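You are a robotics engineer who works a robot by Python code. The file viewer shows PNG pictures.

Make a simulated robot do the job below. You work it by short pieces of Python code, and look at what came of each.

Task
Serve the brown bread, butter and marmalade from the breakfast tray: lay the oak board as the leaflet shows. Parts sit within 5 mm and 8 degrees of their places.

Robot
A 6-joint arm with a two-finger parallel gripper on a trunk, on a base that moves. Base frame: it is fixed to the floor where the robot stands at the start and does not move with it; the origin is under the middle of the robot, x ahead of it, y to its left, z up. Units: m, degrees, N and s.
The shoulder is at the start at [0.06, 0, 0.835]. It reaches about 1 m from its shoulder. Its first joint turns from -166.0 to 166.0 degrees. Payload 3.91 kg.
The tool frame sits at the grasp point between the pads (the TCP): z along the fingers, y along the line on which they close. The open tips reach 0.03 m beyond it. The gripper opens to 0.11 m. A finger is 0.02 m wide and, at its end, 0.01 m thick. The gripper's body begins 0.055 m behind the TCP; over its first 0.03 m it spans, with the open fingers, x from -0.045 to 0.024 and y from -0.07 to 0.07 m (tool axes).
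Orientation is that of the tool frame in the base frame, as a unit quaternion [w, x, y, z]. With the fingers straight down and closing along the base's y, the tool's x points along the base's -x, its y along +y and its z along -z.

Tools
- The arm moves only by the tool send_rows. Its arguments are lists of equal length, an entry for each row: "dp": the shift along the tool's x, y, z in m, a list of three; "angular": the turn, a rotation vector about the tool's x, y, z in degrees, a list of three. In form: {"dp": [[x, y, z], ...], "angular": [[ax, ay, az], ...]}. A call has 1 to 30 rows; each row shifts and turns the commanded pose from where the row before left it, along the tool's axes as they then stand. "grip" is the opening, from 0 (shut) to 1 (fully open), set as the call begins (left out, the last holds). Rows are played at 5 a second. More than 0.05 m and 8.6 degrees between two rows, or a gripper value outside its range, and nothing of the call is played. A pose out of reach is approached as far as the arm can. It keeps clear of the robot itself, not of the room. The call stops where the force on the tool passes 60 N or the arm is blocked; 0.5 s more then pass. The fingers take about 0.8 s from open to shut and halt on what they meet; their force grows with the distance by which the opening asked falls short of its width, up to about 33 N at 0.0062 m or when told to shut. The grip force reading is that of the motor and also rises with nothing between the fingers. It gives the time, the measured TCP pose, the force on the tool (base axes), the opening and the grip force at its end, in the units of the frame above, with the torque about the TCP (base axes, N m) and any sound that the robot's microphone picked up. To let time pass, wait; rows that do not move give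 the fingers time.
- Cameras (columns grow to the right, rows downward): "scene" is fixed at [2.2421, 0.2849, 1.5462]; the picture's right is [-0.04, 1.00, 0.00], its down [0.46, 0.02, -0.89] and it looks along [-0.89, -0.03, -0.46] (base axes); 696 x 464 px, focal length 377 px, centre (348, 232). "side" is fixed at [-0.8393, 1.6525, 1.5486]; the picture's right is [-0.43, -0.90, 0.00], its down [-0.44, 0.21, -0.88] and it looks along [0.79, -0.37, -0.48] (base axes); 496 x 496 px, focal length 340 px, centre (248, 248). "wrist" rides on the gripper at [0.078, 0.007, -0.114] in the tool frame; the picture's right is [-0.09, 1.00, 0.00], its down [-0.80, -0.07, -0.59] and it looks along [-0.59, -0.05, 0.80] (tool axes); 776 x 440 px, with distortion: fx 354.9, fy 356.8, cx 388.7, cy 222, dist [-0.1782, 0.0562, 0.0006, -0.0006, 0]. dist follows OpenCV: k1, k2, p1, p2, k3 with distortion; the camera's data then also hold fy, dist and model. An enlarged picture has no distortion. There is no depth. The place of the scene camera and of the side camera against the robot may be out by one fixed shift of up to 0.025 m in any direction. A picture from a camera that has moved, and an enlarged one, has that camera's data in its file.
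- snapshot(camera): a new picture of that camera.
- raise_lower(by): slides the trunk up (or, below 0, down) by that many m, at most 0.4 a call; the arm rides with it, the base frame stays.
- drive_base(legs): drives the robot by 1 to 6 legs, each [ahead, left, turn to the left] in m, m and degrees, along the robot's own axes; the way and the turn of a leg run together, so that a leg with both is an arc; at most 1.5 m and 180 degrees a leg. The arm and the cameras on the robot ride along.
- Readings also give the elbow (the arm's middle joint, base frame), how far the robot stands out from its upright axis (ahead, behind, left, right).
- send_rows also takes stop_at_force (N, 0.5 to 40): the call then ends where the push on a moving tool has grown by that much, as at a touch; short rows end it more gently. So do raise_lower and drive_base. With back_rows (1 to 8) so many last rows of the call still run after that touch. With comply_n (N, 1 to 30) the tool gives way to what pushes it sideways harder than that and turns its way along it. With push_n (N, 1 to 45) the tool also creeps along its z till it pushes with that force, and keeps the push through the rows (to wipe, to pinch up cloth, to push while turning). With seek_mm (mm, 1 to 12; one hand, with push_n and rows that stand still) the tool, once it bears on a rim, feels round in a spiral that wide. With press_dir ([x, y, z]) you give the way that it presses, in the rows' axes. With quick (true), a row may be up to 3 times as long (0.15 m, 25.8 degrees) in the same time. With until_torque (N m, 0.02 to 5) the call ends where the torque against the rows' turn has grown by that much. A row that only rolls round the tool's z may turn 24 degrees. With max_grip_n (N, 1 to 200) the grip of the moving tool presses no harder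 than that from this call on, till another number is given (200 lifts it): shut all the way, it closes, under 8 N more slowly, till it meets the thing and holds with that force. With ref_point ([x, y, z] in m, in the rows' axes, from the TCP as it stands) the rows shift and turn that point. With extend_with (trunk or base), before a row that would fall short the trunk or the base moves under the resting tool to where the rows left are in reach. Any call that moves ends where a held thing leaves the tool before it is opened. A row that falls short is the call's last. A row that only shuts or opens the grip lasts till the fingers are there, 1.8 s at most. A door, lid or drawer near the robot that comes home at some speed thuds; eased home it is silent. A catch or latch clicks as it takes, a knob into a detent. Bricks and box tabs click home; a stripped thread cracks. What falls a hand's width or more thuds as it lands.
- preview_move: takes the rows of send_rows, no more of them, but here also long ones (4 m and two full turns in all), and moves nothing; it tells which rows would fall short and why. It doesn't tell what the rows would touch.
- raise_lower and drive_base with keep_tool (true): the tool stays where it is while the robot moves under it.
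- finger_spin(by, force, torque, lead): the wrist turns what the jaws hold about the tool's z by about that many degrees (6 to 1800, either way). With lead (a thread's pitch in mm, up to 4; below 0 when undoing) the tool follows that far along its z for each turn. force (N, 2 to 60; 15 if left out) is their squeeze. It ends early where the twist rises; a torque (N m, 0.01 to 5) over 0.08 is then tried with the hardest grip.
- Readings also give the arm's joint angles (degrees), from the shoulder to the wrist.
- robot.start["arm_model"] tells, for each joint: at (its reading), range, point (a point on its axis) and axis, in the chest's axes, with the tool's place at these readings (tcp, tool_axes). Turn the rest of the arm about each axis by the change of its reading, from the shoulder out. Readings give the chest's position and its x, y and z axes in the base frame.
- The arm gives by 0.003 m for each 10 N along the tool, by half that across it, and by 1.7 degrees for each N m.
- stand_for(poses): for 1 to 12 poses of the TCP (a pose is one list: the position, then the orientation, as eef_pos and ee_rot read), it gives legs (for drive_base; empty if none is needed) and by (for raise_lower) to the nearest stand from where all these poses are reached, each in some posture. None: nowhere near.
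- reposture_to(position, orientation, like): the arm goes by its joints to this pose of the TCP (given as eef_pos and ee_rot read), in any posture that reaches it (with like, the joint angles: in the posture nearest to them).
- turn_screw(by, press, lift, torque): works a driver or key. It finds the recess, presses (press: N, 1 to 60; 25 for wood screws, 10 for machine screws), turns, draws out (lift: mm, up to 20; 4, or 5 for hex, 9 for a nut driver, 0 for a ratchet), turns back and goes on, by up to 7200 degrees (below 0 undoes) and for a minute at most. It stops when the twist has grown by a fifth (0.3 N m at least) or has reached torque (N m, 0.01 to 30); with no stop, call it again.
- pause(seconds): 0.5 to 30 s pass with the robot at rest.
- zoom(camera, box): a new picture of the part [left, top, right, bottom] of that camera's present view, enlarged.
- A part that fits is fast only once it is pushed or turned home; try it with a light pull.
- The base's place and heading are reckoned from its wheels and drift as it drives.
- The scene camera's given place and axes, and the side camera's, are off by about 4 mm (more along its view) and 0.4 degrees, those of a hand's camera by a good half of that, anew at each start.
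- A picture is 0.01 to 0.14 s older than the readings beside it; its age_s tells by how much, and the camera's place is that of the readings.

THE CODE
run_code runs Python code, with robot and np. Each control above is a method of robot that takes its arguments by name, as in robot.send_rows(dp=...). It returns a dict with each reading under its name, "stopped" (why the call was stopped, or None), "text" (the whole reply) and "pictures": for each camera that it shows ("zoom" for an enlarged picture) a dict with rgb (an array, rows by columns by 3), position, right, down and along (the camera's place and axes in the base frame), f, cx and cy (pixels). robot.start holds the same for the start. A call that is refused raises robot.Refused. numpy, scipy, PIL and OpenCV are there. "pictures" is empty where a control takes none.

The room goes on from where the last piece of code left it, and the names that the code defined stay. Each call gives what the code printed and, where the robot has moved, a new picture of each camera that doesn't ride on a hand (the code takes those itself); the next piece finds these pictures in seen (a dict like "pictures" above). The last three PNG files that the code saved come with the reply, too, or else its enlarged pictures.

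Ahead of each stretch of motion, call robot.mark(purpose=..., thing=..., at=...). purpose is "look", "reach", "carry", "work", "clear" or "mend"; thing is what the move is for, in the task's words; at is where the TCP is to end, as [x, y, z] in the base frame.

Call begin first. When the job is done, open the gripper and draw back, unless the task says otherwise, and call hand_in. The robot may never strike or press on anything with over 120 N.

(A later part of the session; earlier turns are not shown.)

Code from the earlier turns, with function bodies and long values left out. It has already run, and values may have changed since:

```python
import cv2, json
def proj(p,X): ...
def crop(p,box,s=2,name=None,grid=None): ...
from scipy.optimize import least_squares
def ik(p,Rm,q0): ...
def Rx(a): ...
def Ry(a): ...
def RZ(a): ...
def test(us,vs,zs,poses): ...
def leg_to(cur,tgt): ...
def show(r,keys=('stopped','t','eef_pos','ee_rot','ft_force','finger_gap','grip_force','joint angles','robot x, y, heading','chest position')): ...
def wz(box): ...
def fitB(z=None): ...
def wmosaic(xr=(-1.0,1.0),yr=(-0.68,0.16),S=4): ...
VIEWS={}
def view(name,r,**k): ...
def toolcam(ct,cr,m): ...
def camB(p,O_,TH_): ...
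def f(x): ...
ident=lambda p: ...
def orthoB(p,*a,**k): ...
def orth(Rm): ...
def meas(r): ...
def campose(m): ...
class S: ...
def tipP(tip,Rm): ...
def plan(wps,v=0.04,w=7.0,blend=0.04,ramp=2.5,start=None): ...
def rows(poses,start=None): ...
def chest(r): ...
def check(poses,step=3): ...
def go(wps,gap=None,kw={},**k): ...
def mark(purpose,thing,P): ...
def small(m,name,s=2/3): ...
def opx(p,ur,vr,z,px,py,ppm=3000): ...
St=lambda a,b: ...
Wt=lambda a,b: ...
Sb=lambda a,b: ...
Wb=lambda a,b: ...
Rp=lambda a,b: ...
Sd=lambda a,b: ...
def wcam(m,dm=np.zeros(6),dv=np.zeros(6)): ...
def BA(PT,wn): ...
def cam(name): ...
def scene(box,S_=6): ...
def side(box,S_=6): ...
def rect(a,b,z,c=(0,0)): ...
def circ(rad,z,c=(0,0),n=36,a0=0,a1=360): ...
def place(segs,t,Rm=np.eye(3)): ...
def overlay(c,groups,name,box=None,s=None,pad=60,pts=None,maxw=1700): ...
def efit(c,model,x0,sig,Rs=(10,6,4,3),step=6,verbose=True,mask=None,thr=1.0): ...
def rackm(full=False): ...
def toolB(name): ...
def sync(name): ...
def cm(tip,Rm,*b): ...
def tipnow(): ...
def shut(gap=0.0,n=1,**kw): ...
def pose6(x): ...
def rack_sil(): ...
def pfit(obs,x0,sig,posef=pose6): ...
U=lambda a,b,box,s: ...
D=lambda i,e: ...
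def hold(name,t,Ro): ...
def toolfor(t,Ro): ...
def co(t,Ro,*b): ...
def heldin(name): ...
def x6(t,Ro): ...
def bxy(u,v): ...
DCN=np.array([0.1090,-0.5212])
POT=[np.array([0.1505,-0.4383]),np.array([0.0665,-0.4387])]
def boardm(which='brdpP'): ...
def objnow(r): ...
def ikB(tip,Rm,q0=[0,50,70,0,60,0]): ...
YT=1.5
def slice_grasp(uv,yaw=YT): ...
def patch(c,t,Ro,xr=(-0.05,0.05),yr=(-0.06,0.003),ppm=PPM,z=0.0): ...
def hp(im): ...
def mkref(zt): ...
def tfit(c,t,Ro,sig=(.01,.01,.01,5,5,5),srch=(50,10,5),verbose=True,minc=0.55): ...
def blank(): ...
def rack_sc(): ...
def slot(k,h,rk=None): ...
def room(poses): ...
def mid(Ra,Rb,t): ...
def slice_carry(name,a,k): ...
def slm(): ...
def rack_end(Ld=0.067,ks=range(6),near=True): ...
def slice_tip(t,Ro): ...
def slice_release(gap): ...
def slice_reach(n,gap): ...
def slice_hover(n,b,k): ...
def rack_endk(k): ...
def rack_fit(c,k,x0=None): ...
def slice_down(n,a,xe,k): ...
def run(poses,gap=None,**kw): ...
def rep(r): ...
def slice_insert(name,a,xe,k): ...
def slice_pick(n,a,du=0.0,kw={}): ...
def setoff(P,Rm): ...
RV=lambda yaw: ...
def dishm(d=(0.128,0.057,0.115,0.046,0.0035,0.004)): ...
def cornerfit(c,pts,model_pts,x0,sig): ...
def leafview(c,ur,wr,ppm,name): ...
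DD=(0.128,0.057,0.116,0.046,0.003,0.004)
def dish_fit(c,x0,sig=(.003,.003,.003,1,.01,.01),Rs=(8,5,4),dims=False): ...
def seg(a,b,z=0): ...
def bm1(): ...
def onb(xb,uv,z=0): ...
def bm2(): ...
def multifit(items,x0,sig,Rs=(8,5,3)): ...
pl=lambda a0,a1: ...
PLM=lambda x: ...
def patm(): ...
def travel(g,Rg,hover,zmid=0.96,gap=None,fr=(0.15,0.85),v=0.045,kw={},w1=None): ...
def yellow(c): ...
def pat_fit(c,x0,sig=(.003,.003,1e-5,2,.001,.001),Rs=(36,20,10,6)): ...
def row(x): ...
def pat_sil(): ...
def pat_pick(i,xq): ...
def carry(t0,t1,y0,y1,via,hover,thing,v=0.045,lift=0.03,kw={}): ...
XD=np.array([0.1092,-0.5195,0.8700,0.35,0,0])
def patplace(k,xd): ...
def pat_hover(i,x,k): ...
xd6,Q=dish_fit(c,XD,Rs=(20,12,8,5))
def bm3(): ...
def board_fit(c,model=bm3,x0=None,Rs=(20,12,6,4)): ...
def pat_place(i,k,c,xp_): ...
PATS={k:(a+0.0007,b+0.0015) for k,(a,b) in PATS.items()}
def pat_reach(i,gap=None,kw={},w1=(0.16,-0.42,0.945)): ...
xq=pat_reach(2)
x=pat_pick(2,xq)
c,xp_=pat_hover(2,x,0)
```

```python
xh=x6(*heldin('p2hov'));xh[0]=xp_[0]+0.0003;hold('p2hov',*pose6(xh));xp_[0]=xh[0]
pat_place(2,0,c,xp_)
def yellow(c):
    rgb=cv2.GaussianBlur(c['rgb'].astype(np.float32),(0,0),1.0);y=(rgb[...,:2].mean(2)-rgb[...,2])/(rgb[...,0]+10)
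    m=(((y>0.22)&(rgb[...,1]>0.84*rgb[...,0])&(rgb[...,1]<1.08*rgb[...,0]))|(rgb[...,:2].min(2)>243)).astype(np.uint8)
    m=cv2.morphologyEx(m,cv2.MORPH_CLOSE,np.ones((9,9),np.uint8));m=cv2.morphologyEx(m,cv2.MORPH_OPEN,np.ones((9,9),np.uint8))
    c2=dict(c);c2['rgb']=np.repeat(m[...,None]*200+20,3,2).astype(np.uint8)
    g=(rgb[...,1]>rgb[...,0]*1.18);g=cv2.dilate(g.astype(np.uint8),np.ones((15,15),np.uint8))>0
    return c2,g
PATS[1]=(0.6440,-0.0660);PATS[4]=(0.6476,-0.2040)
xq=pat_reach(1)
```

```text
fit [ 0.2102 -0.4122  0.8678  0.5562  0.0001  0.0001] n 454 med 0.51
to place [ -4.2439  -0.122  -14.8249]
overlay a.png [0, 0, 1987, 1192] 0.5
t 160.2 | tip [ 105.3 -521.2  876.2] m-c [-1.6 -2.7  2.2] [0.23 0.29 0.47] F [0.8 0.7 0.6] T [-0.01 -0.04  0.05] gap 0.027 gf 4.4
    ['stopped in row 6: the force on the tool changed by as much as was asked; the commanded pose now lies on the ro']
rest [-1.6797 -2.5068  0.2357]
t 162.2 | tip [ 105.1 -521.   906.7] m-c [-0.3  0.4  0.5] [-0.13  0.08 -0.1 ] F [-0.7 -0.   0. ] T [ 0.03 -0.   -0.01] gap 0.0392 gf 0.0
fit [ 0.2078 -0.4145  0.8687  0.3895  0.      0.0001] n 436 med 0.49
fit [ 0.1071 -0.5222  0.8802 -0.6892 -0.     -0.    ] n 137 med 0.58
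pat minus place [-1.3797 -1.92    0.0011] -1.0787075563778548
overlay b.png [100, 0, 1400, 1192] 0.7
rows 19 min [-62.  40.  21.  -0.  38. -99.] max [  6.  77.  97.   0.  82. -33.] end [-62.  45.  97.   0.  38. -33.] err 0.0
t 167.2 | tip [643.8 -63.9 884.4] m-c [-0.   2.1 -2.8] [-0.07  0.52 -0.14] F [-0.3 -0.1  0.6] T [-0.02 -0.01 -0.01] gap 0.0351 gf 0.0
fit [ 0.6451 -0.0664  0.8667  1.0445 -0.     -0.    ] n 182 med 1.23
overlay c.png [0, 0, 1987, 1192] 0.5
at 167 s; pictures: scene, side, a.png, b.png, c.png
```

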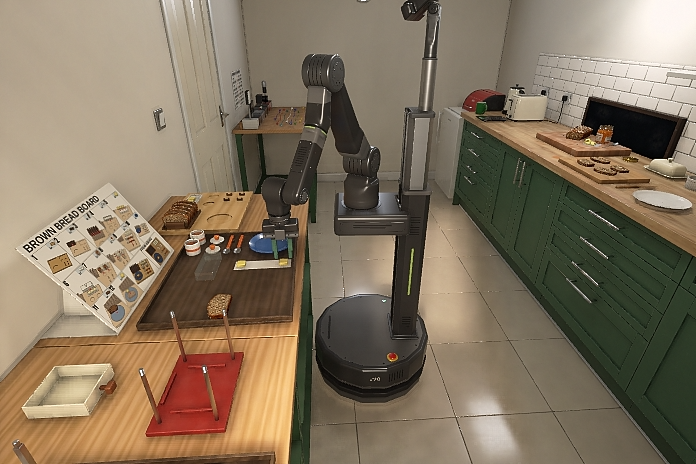

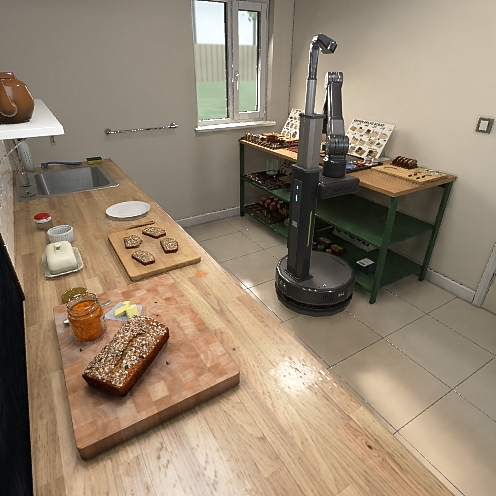

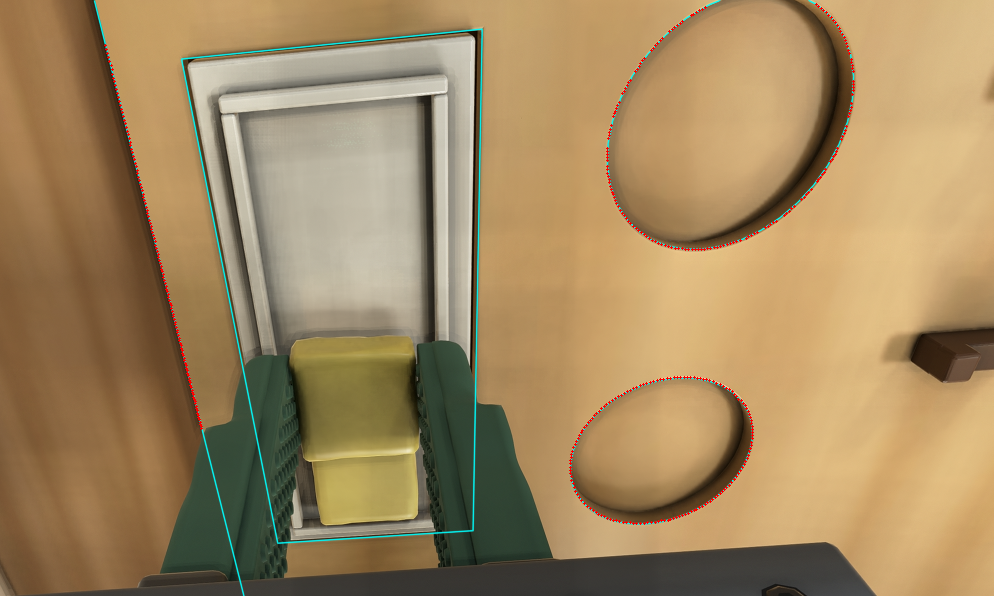

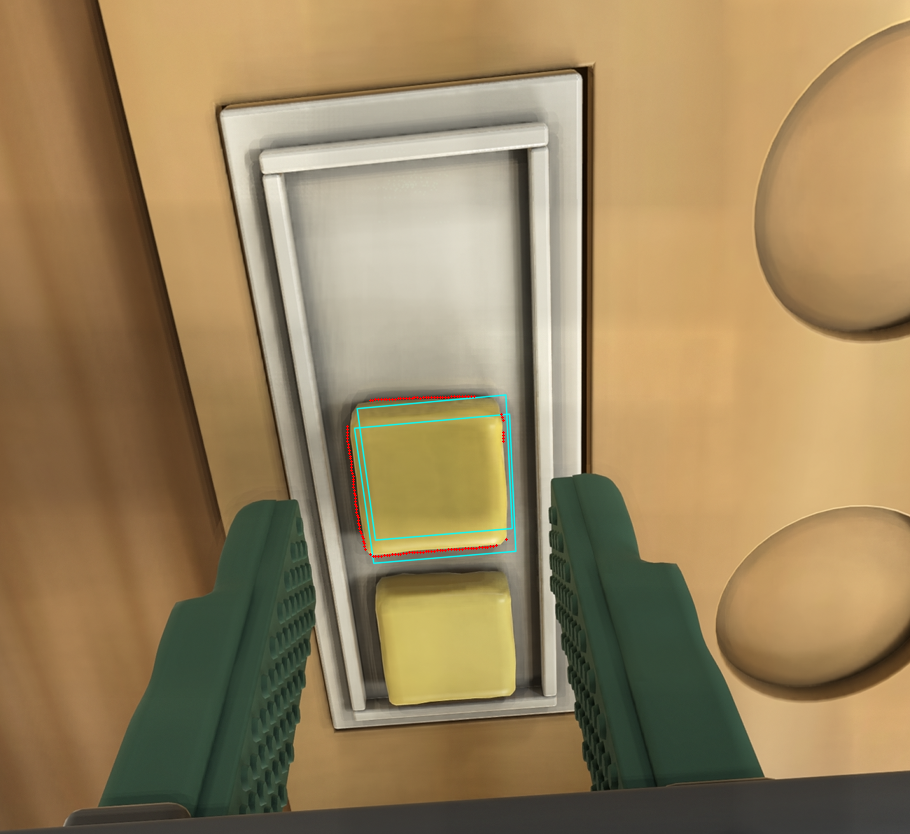

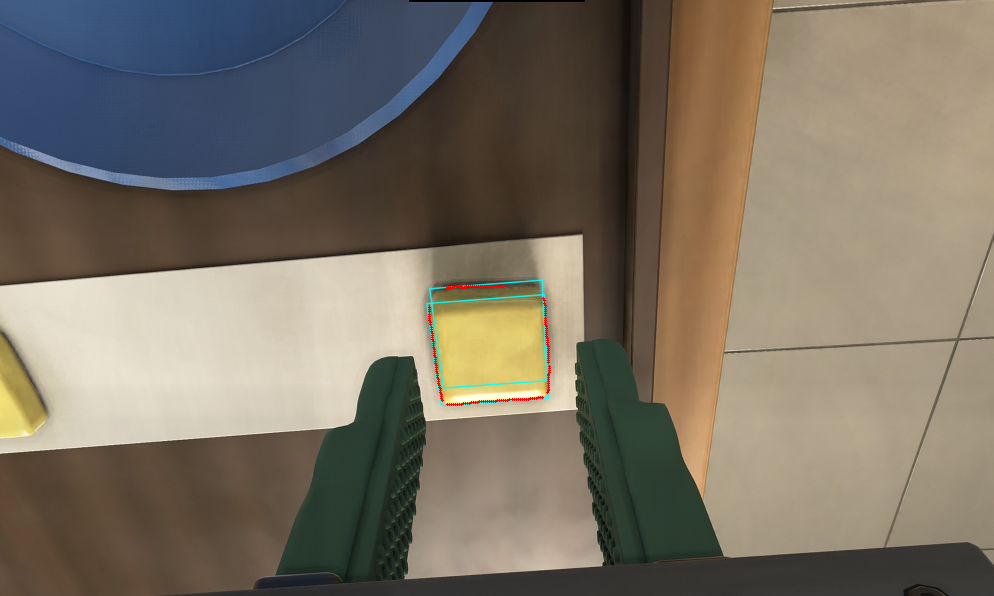

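```python
x=pat_pick(1,xq)
c,xp_=pat_hover(1,x,-1)
xb,Q=board_fit(c,lambda:[seg((-0.19,-0.15),(-0.12,-0.15))]+circ(0.025,0,bxy(*POT[0]),a0=60,a1=220)+circ(0.025,0,bxy(*POT[1])))
overlay(c,[place(patm(),*pose6(xp_)),place(boardm(),*pose6(xb))],'a.png',box=[0,0,1987,1192],s=0.6,pts=Q);
```

```text
step [ -0.1824  -1.882  -21.2384]
t 168.5 | tip [644.  -66.4 862.7] m-c [-1.1 -0.1 -0.5] [ 0.01  0.39 -0.01] F [ 0.3 -0.5 -0.2] T [-0.02 -0.03  0.02] gap 0.0351 gf 0.0
t 169.7 | tip [643.7 -66.5 862.8] m-c [-1.6 -0.3 -0.4] [ 0.11  0.04 -0.01] F [ 0.4 -0.3 -0.5] T [ 0.01 -0.02 -0.03] gap 0.0272 gf 3.5
    ['mean force: [0.09, -0.01, 0.02]']
fit [ 0.642  -0.0648  0.8667  0.4968 -0.      0.    ] n 72 med 0.8
tip rel pat [ 0.3472 -0.8694 -3.6352]
overlay b.png [664, 427, 1330, 1098] 1
rows 21 min [ -61.   43.   12.    1.   36. -102.] max [  9.  83.  97.   1.  86. -34.] end [   9.   83.   12.    1.   86. -102.] err 0.0
t 175.0 | tip [  74.9 -520.7  890. ] m-c [ 1.3 -0.3  2.1] [0.34 0.03 0.11] F [-0.4  0.1  0.6] T [ 0.01 -0.   -0.01] gap 0.0273 gf 3.1
fit [ 0.0761 -0.5212  0.8935 -2.7961  0.3224 -0.1218] n 46 med 0.28
in hand shift [ 1.8154 -1.6499  0.    ]
fit [ 0.2089 -0.4135  0.8684  0.3354  0.0001 -0.    ] n 328 med 0.27
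overlay a.png [0, 0, 1987, 1192] 0.6
at 175 s; pictures: scene, side, b.png, a.png
```

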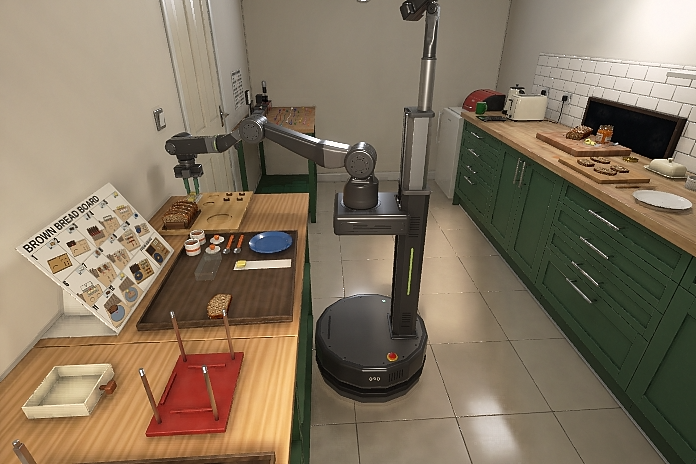

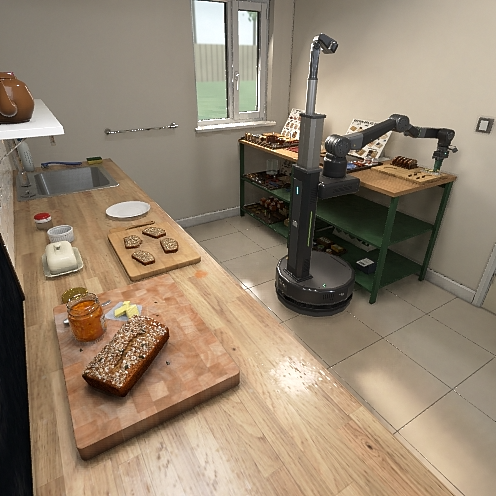

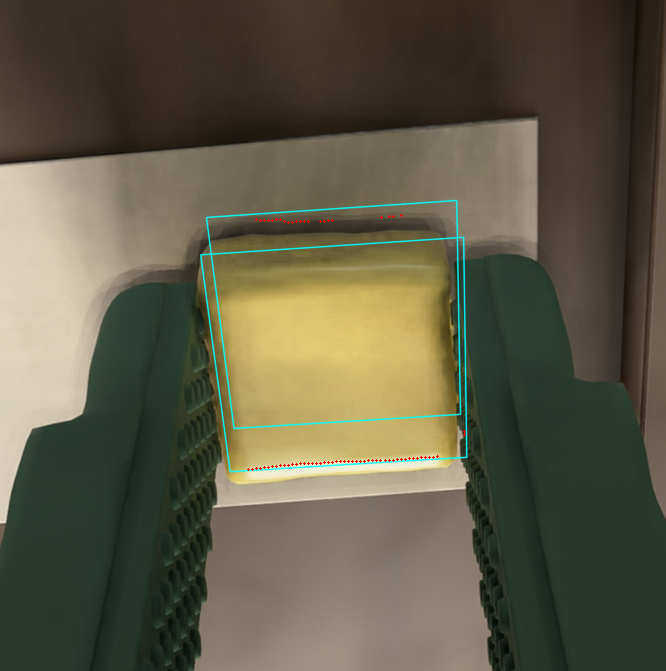

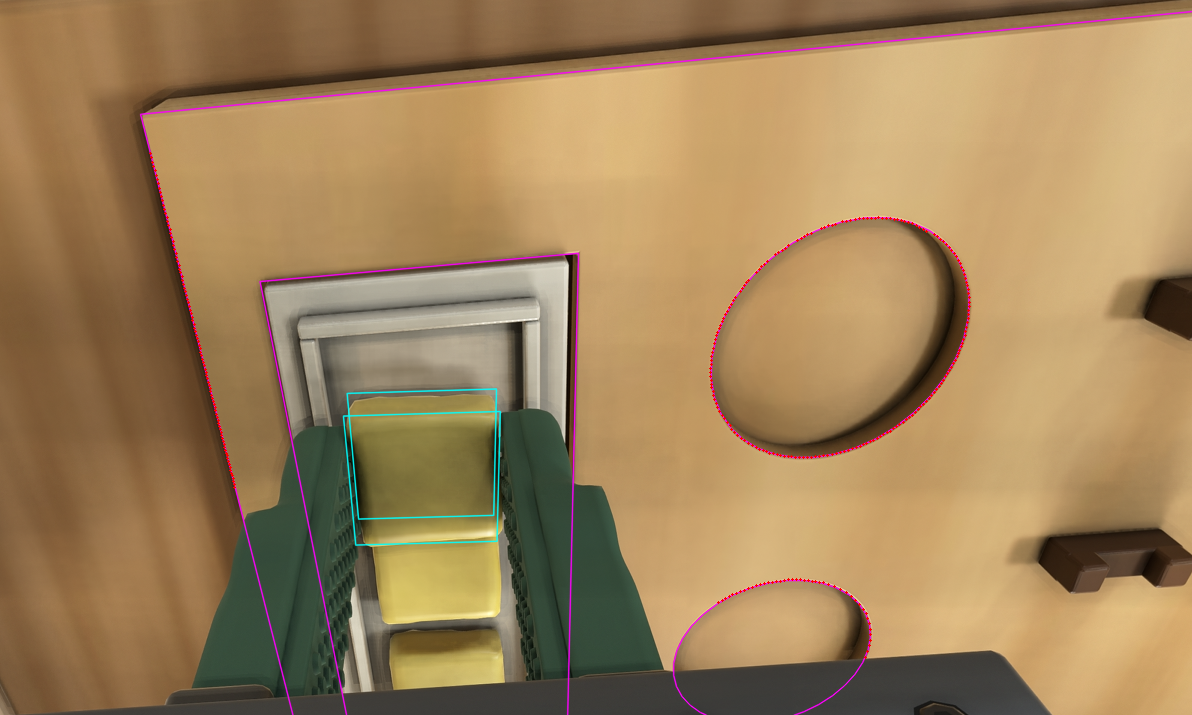

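```python
xh=x6(*heldin('p1hov'));xh[0]=xp_[0]+0.0004;P,Rm=toolB('p1hov');xh[1]=(P+0.03*Rm[:,2])[1];sync('p1hov');hold('p1hov',*pose6(xh))
T=onb(xb,DCN)+RZ(xb[3])@np.array([-0.036,0.0002,0.0115]);print((T-xh[:3])*1000)
r=go([co(T+[0,0,0.006],0.35,0.002),co(T+[0,0,-0.0012],0.35)],v=0.003,ramp=1,kw=dict(stop_at_force=2.5))
d=(objnow(r)[:3]-T)*1000;print('rest',d);assert d[2]<3.2
def release(thing,gap,up=0.03,kw={}):
    tip,Rn=tipnow();mark('clear',thing,tipP(tip+[0,0,up],Rn))
    return run([(S.P,S.R)]+plan([cm(tip+[0,0,up],Rn)],v=0.02,ramp=1.5),gap=gap,**kw)
r=release('butter pat',0.035)
view('p1out',r,xr=(-0.5,0.9),yr=(-0.68,0.2));c=cam('p1out');setoff(*toolB('p1out'))
xb,Q=board_fit(c,lambda:[seg((-0.19,-0.15),(-0.12,-0.15))]+circ(0.025,0,bxy(*POT[0]),a0=60,a1=220)+circ(0.025,0,bxy(*POT[1])))
overlay(c,[sum([place(patm(),onb(xb,DCN)+RZ(xb[3])@np.array([k*0.036,0,0.0115]),xb[3]) for k in(-1,0,1)],[])],'b.png',box=[100,200,1400,1250],s=0.8)
COV=np.array([0.6648,-0.3025]);g=np.r_[COV,0.872];Rg=RV(YT);mark('reach','butter dish cover',tipP(g,Rg))
r=travel(g,Rg,0.042,zmid=0.95,gap=0.063,w1=(0.15,-0.42,0.95),kw=dict(max_grip_n=12))
view('covpre',r,xr=(-0.7,0.7),yr=(-0.68,0.2));small(VIEWS['covpre'],'a.png',0.8)
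```

```text
[ -3.0774   1.1703 -13.6758]
t 177.1 | tip [  72.  -519.8  876.8] m-c [ 0.4 -0.4  1.8] [0.21 0.05 0.42] F [-1.7 -0.   1.1] T [ 0.06  0.04 -0.02] gap 0.0273 gf 3.0
    ['stopped in row 7: the force on the tool changed by as much as was asked; the commanded pose now lies on the ro']
rest [ 0.4333 -0.4485  0.5725]
t 178.5 | tip [  71.2 -520.9  906.2] m-c [-0.8 -1.2 -0.6] [0.33 0.05 0.42] F [ 0.5 -0.8  0.2] T [0.   0.03 0.  ] gap 0.0355 gf 0.1
fit [ 0.2089 -0.4136  0.8693  0.4689  0.0001 -0.    ] n 315 med 0.49
overlay b.png [100, 200, 1400, 1250] 0.8
rows 18 min [ -44.   52.   17.   -0.   61. -102.] max [  8.  79.  66.   0.  84. -50.] end [-44.  60.  58.  -0.  63. -50.] err 0.0
t 183.2 | tip [ 665.8 -299.4  912.3] m-c [ 1.3  3.2 -1.7] [0.14 0.37 0.05] F [-1.   0.2 -1.1] T [0.   0.   0.01] gap 0.0634 gf 0.0
at 183 s; pictures: scene, side, b.png, a.png
```

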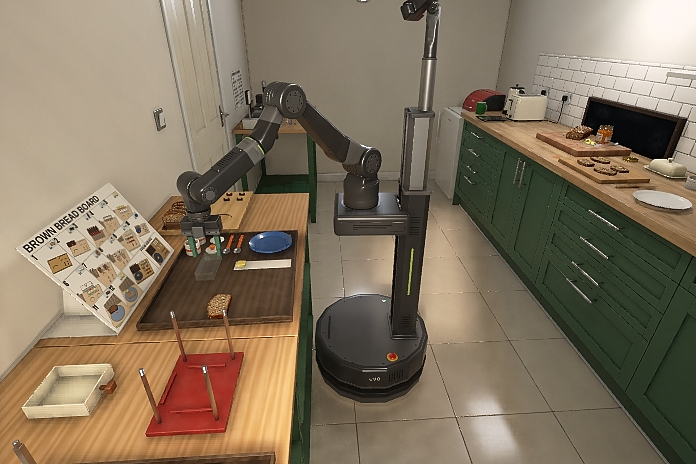

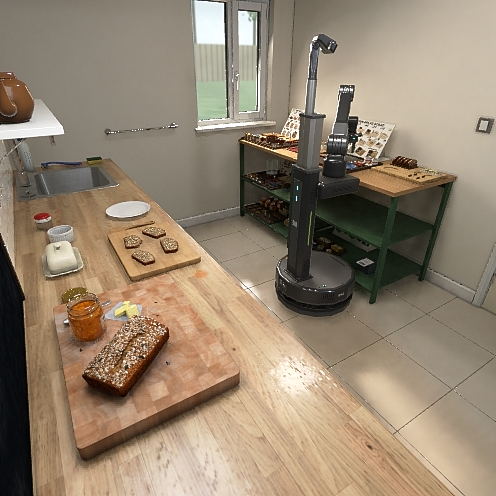

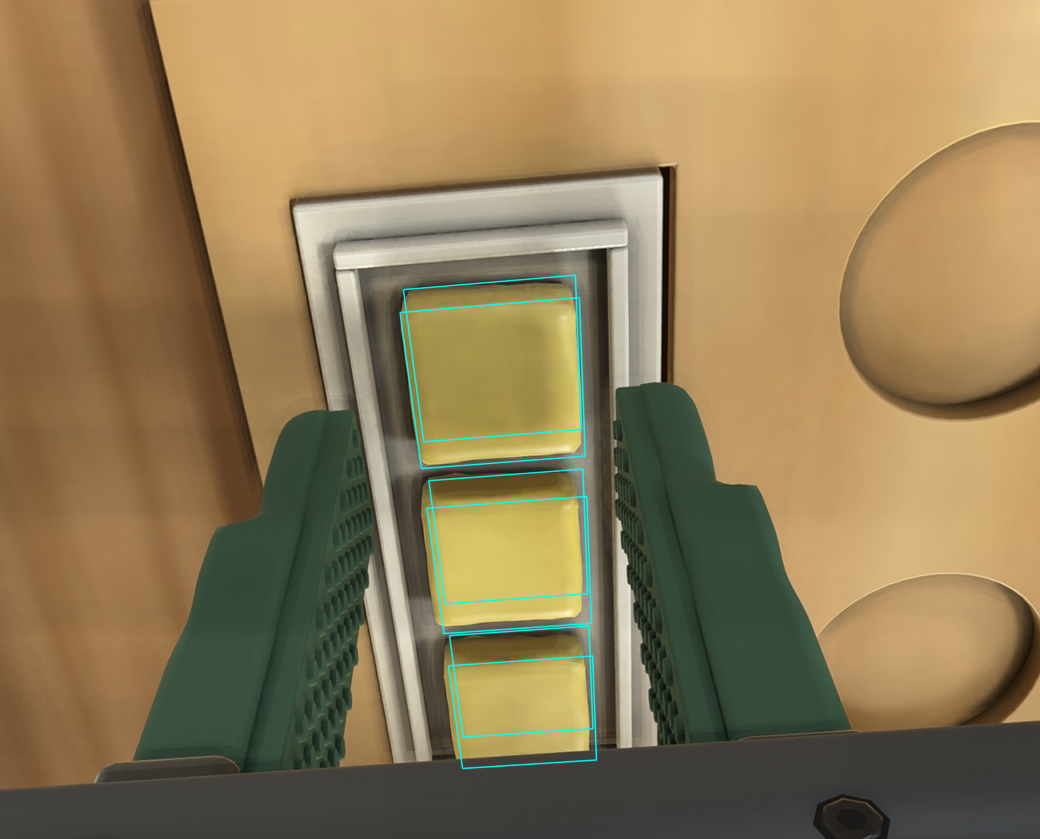

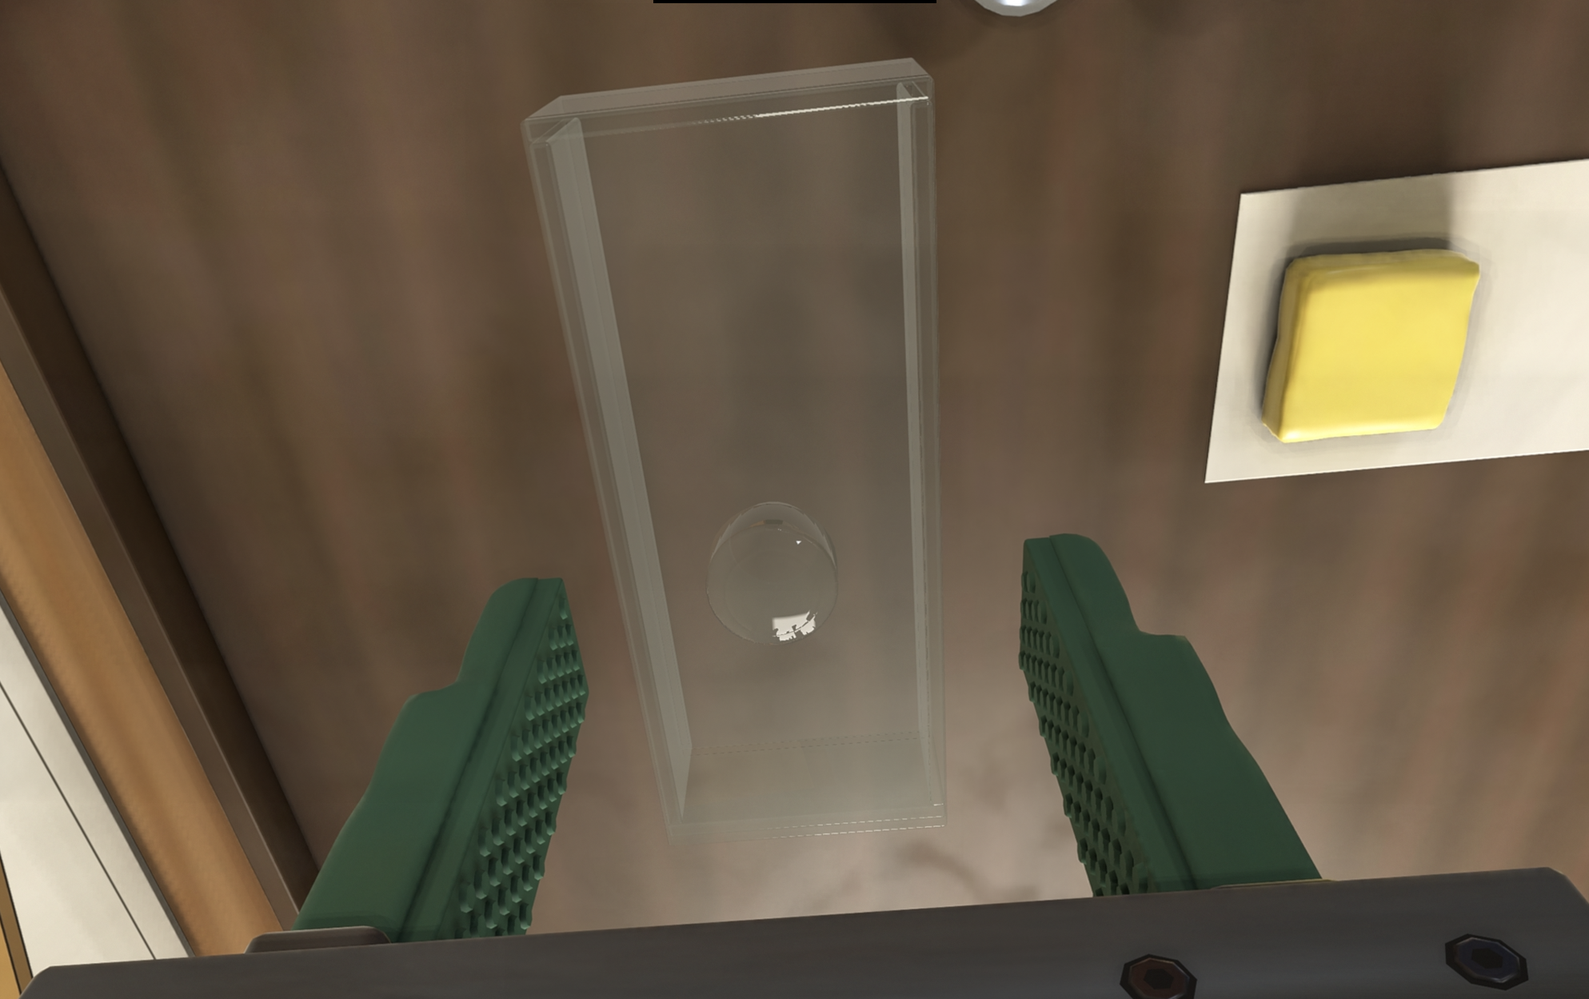

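```python
c=cam('covpre');k=1/0.8
top=[((522,121),(-1,-1)),((933,78),(-1,1)),((945,826),(1,1)),((671,846),(1,-1))];bo=[((560,97),(-1,-1)),((913,57),(-1,1))];bi=[((581,118),(-1,-1)),((897,84),(-1,1)),((692,752),(1,-1)),((917,737),(1,1))]
def f(x):
    t=np.array([x[0],x[1],0.8562]);Ro=RZ(x[2]);L,W,H,th=x[3:];o=[]
    for grp,(l,w,h) in((top,(L,W,H)),(bo,(L,W,0)),(bi,(L-2*th,W-2*th,0))):
        for uv,s_ in grp: o.append(proj(c,Ro@np.array([s_[0]*l/2,s_[1]*w/2,h])+t)[0]-np.array(uv)*k)
    return np.concatenate(o)
s=least_squares(f,[*COV,1.5,0.124,0.054,0.03,0.003],x_scale=[.001,.001,1,.001,.001,.001,.001]);print(s.x,s.fun.round(0))
CL,CW,CH,CT=s.x[3:]
def covm(): return rect(CL,CW,CH)+rect(CL,CW,0)+rect(CL-2*CT,CW-2*CT,0)
xc=np.array([s.x[0],s.x[1],0.8562,s.x[2],0,0])
overlay(c,[place(covm(),*pose6(xc))],'a.png');
```

```text
[ 0.6662 -0.3038  1.3637  0.1255  0.054   0.0275  0.0029] [ 1. -0. -1. -1. -0.  1. -1. -0. -2.  0.  2.  3.  0. -1. -1. -0.  2.  0.  1. -1.]
overlay a.png [593, 13, 1240, 1117] 0.906
at 183 s; pictures: a.png
```

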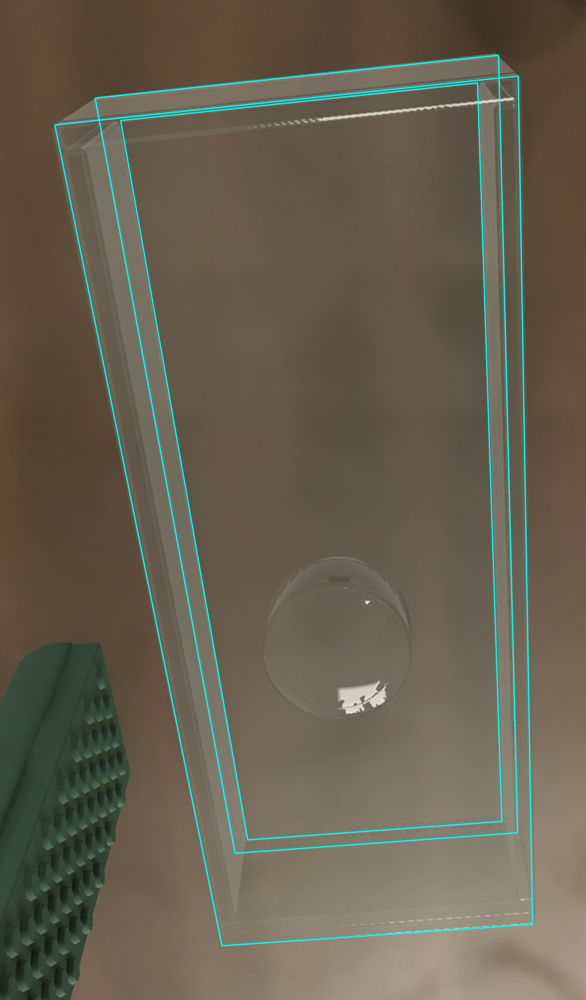

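```python
sync('covpre');g=np.r_[xc[:2],0.871];Rg=RV(1.45)
r=go([cm(g+[0,0,0.024],Rg,0.006),cm(g,Rg)],v=0.015,ramp=1.5)
r=shut(0.0,max_grip_n=7.5)
view('covgrip',r,xr=(-0.5,0.5),yr=(-0.68,0.2));c=cam('covgrip')
def cov_edges():
    t=rect(CL,CW,CH);b=rect(CL,CW,0);i=rect(CL-2*CT,CW-2*CT,0);return [t[0],t[2],b[1],i[0],i[2]]
xc2,Q=efit(c,lambda x:place(cov_edges(),*pose6(x)),xc,(.002,.002,.002,.5,.001,.001),Rs=(14,8,5,4),thr=0.5)
P,Rm=toolB('covgrip');print('tip rel',pose6(xc2)[1].T@(P+0.03*Rm[:,2]-xc2[:3])*1000,x6(P,Rm@RV(0).T))
overlay(c,[place(covm(),*pose6(xc2))],'a.png',pts=Q,pad=100);
```

```text
t 184.5 | tip [ 667.1 -304.9  869.7] m-c [ 1.2 -1.  -1.3] [-0.27  0.66 -0.23] F [-0.3 -0.5 -0.1] T [ 0.02 -0.06  0.  ] gap 0.0634 gf 0.1
t 185.6 | tip [ 667.1 -304.6  869.6] m-c [ 1.  -0.9 -1.4] [0.06 0.3  0.46] F [-0.6 -1.2 -0.1] T [ 0.04 -0.02  0.02] gap 0.0544 gf 9.9
    ['mean force: [0.22, 0.14, 0.11]']
fit [ 0.6663 -0.3039  0.8577  1.7655  0.0002 -0.    ] n 627 med 0.61
tip rel [ 0.2377  0.1444 12.2817] [ 0.6666 -0.3038  0.9     1.6306 -0.009   0.1323]
overlay a.png [207, 0, 1082, 1249] 0.801
at 186 s; pictures: scene, side, a.png
```

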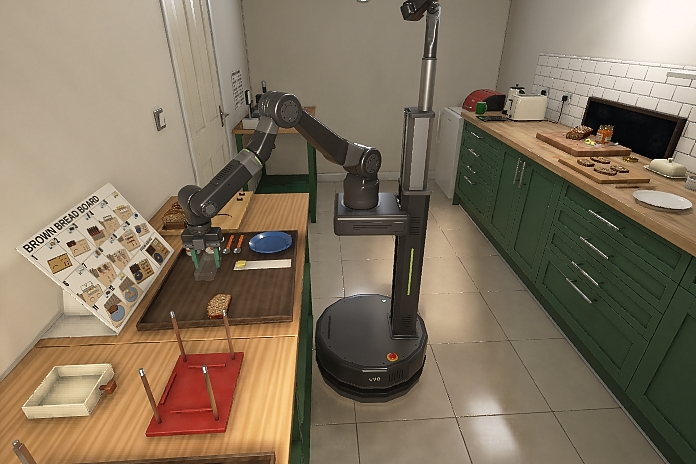

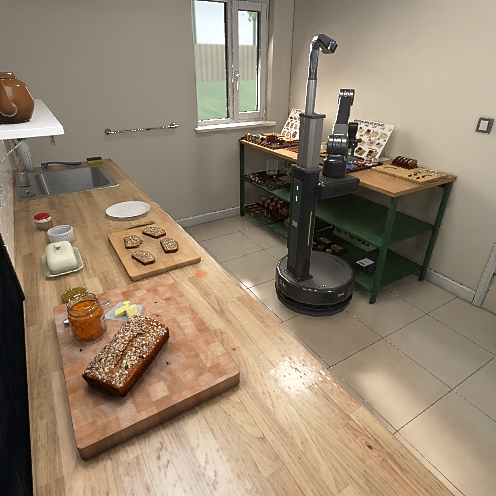

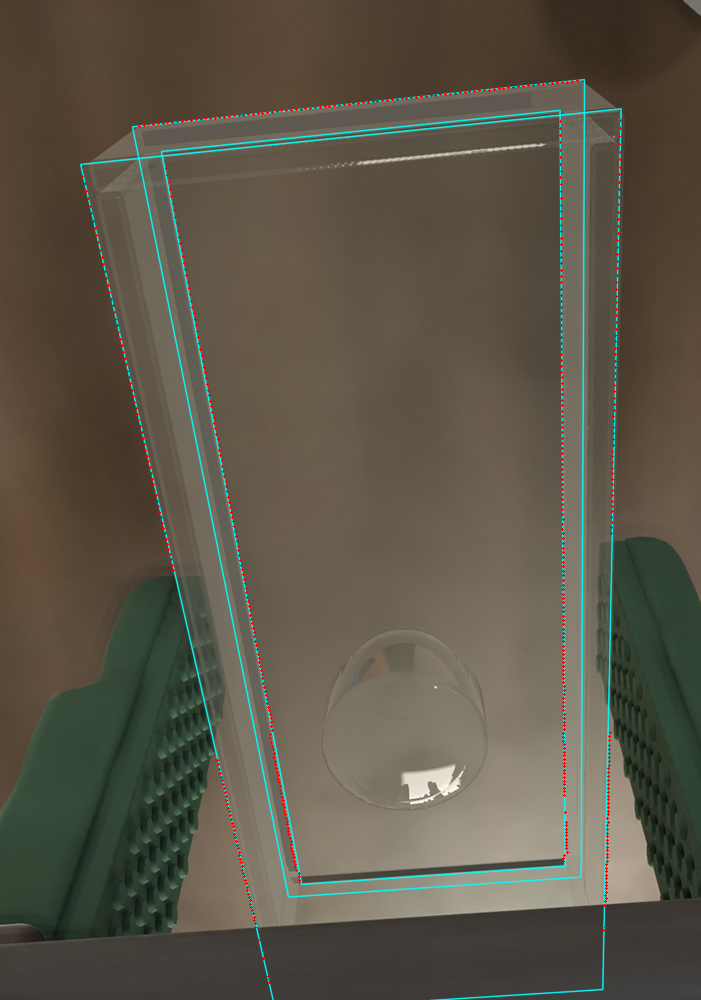

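```python
CL,CW,CH,CT=[a*0.0544/0.0540 for a in(CL,CW,CH,CT)]
xc2,Q=efit(c,lambda x:place(cov_edges(),*pose6(x)),xc2,(.002,.002,.002,.5,.001,.001),Rs=(5,4),thr=0.5)
sync('covgrip');hold('covgrip',*pose6(xc2))
XD=np.array([0.1090,-0.5203,0.8703,0.35,0,0])
r=carry(xc2[:3],XD[:3],xc2[3],0.35,[(0.62,-0.305,0.925),(0.21,-0.39,0.94)],0.007,'butter dish cover',kw=dict(gap=0.0,max_grip_n=15))
view('covhov',r,xr=(-0.5,0.9),yr=(-0.68,0.2));c=cam('covhov')
xh=x6(*heldin('covhov'));print(xh)
xd7,Q=dish_fit(c,XD,Rs=(12,8,5,4));xb,Q2=board_fit(c)
overlay(c,[place(covm(),*pose6(xh)),place(dishm(DD),*pose6(xd7))],'a.png',pts=Q,pad=100);print((xd7[:3]-onb(xb,DCN))*1000)
crop(c,[200,50,1100,600],1.6,'b.png');
```

```text
fit [ 0.6669 -0.3039  0.8566  1.7596  0.0004 -0.0001] n 626 med 0.67
rows 18 min [-44.  50.  18.   0.  59. -99.] max [  6.  80.  70.   0.  83. -50.] end [  6.  80.  18.   0.  82. -99.] err 0.0
t 190.4 | tip [ 106.3 -521.7  895. ] m-c [-2.2 -1.5  4.3] [-0.04  0.65  0.38] F [-0.3  0.9 -1.8] T [ 0.    0.01 -0.02] gap 0.0543 gf 12.5
[ 0.1096 -0.5216  0.8811  0.42   -0.0722  0.2813]
fit [ 0.11   -0.5207  0.8695  0.3634  0.0004 -0.3235] n 491 med 0.29
fit [ 0.2106 -0.4139  0.8674  0.4747  0.0001  0.0001] n 387 med 0.49
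overlay a.png [207, 0, 1083, 1249] 0.801
[-1.4166 -0.9084  2.1071]
at 190 s; pictures: scene, side, a.png, b.png
```

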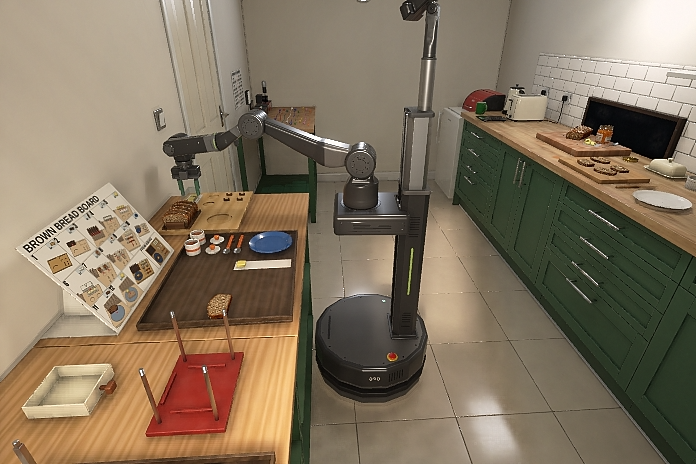

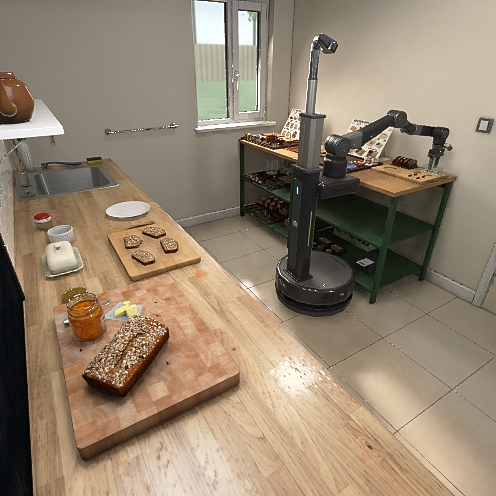

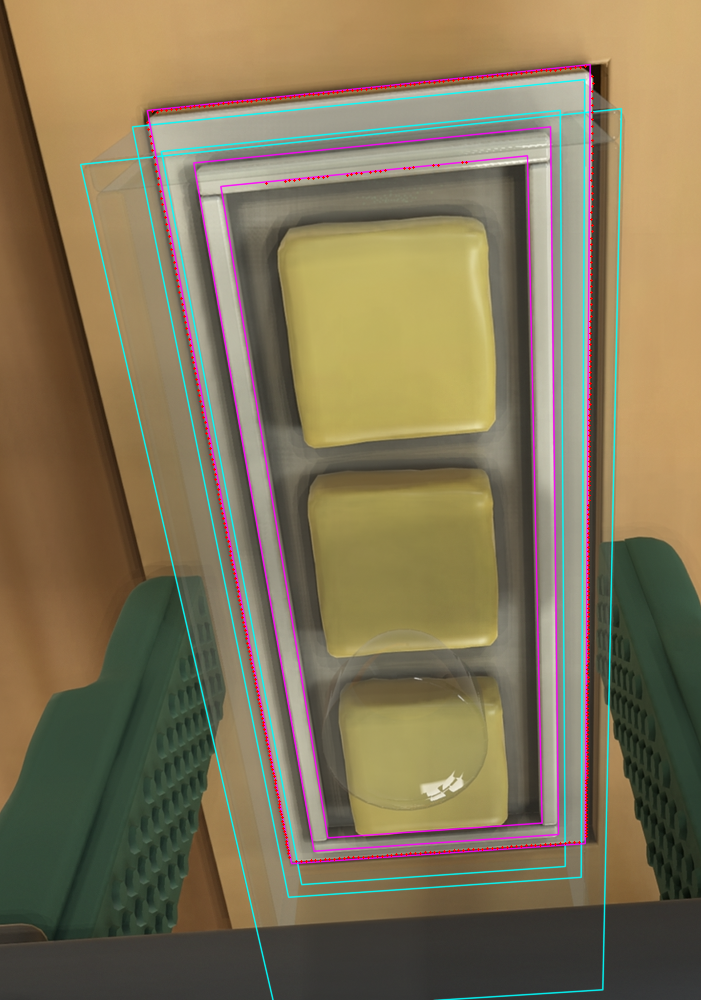

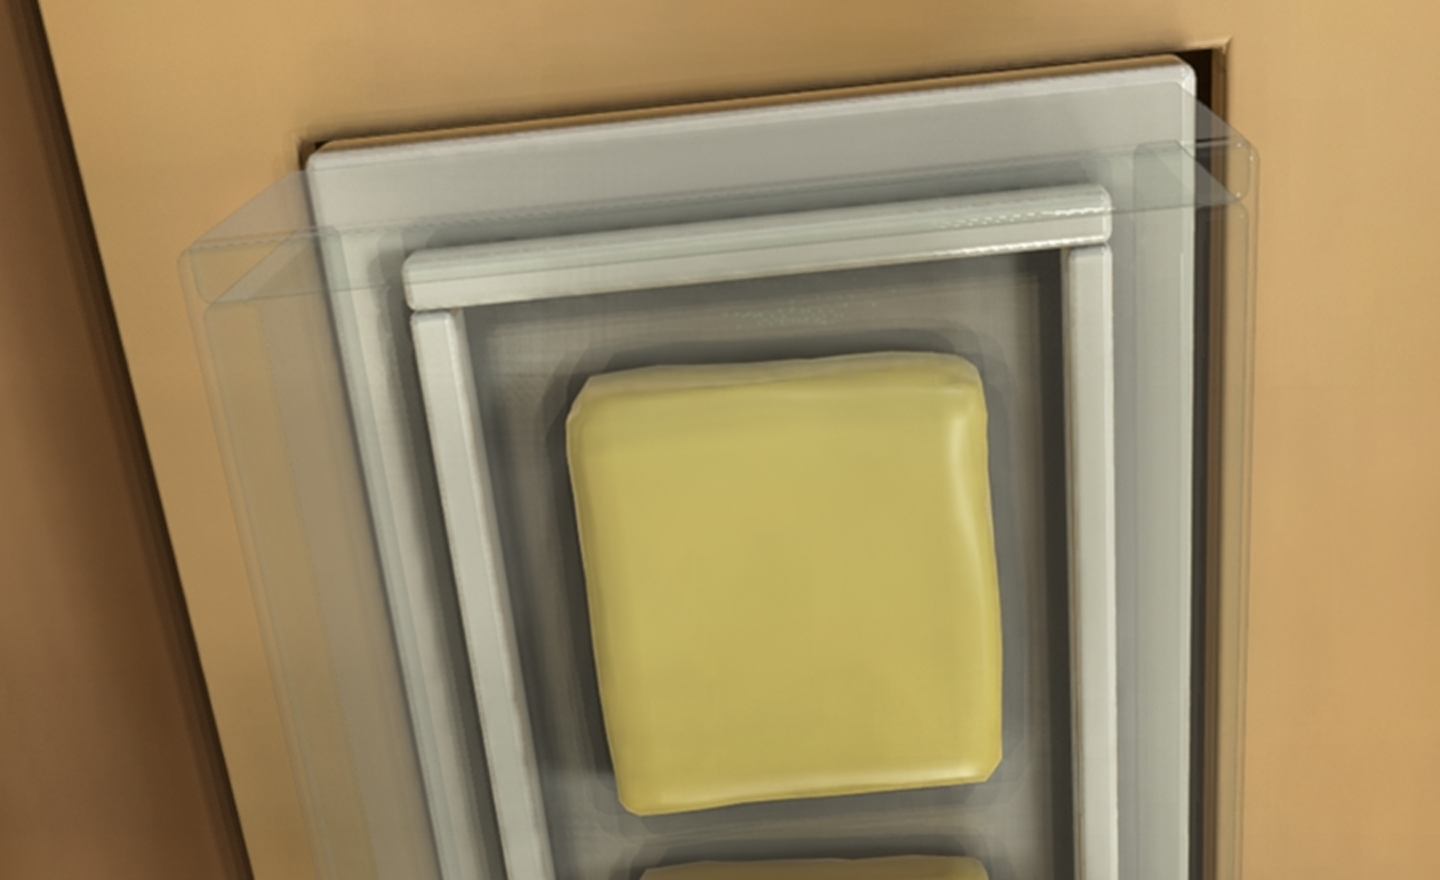

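```python
sync('covhov');T=xd7[:3]+[0.0005,0.0002,0]
r=go([co(T+[0,0,0.006],xd7[3])],v=0.004,ramp=1)
view('covhov2',r,xr=(-0.5,0.5),yr=(-0.68,0.2));c=cam('covhov2')
xh=x6(*heldin('covhov2'));xd8,Q=dish_fit(c,xd7*[1,1,1,1,0,0],Rs=(12,8,5,4));d=(xh-xd8);print('cover minus dish',d[:3]*1000,d[3])
overlay(c,[place(covm(),*pose6(xh)),place(dishm(DD),*pose6(xd8))],'a.png',pts=Q,pad=100);
```

```text
t 191.5 | tip [ 108.1 -522.1  890. ] m-c [-2.2 -1.7  1.1] [-0.04  0.24  0.43] F [ 0.9 -0.2 -1.7] T [ 0.03 -0.    0.02] gap 0.0543 gf 13.0
fit [ 0.1098 -0.5199  0.8712  0.2575  0.0005  0.0951] n 521 med 0.24
cover minus dish [ 0.0419 -1.2694  5.9885] 0.07233077041315084
overlay a.png [207, 0, 1083, 1249] 0.801
at 191 s; pictures: scene, side, a.png
```

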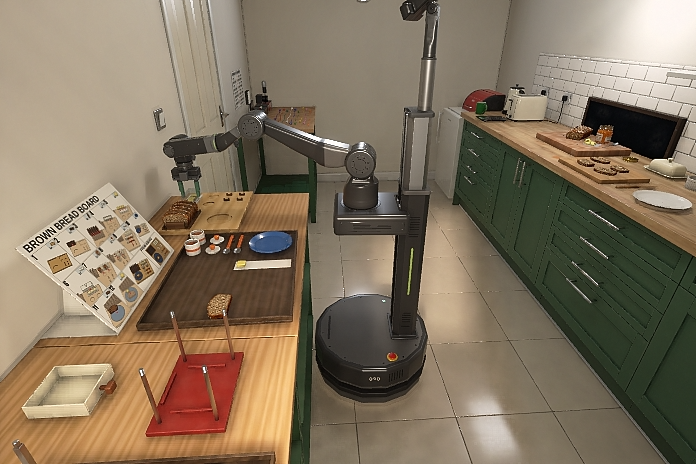

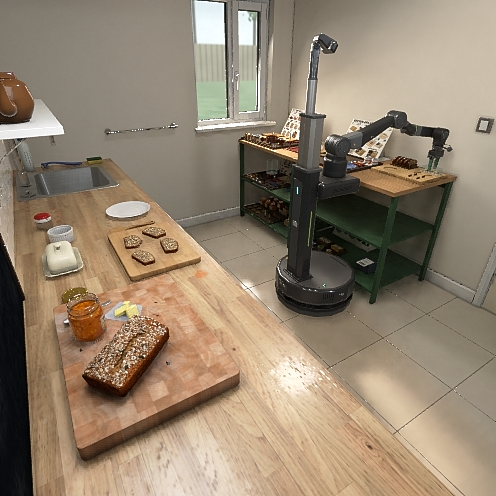

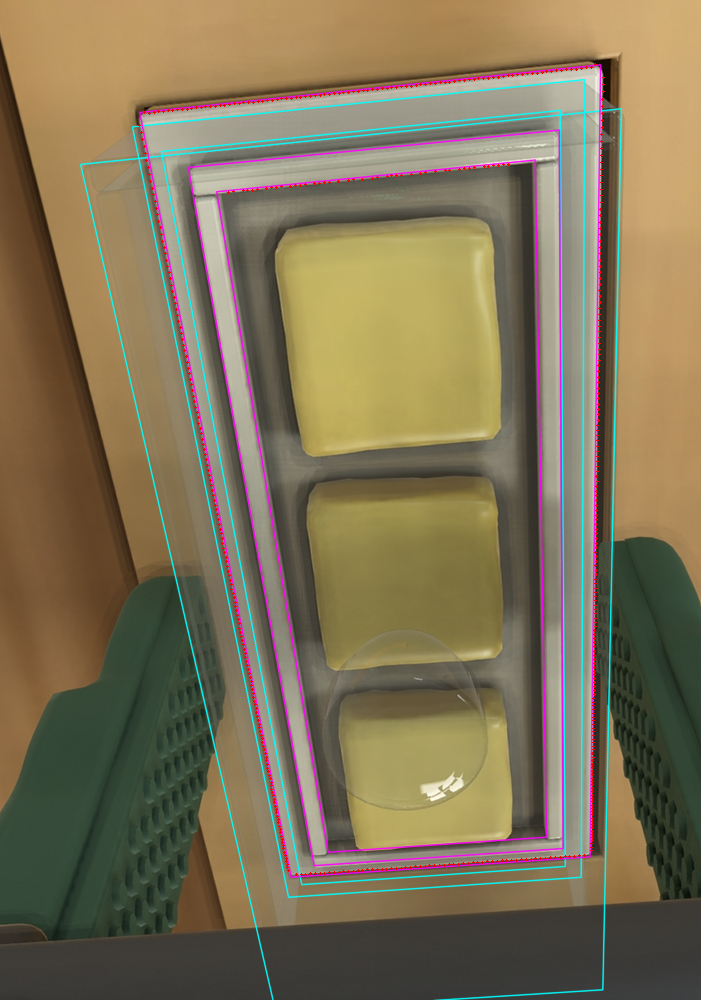

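```python
sync('covhov2');T=xd8[:3]+[0.0001,0.0004,0]
r=run([co(T+[0,0,0.0058],xd8[3]),co(T+[0,0,0.004],xd8[3]),co(T+[0,0,0.002],xd8[3]),co(T+[0,0,0.0],xd8[3]),co(T+[0,0,-0.002],xd8[3])],stop_at_force=3)
view('covin',r,xr=(-0.5,0.5),yr=(-0.68,0.2));c=cam('covin')
xh=x6(*heldin('covin'));xd9,Q=dish_fit(c,xd8*[1,1,1,1,0,0],Rs=(12,8,5,4));d=(xh-xd9);print('cover minus dish',d[:3]*1000,d[3])
crop(c,[200,50,1100,1150],0.9,'a.png');
```

```text
t 193.1 | tip [ 109.2 -519.8  884. ] m-c [-0.4 -0.5  1.4] [-0.13  0.32  0.04] F [-0.2 -0.3 -0.8] T [-0.04  0.08 -0.02] gap 0.0543 gf 13.0
    ['stopped in row 5: the force on the tool changed by as much as was asked; the commanded pose now lies on the ro']
fit [ 0.11   -0.5204  0.8698 -0.0911 -0.0001 -0.0009] n 518 med 0.25
cover minus dish [0.9178 0.852  0.4209] 0.03287430349303419
at 193 s; pictures: scene, side, a.png
```

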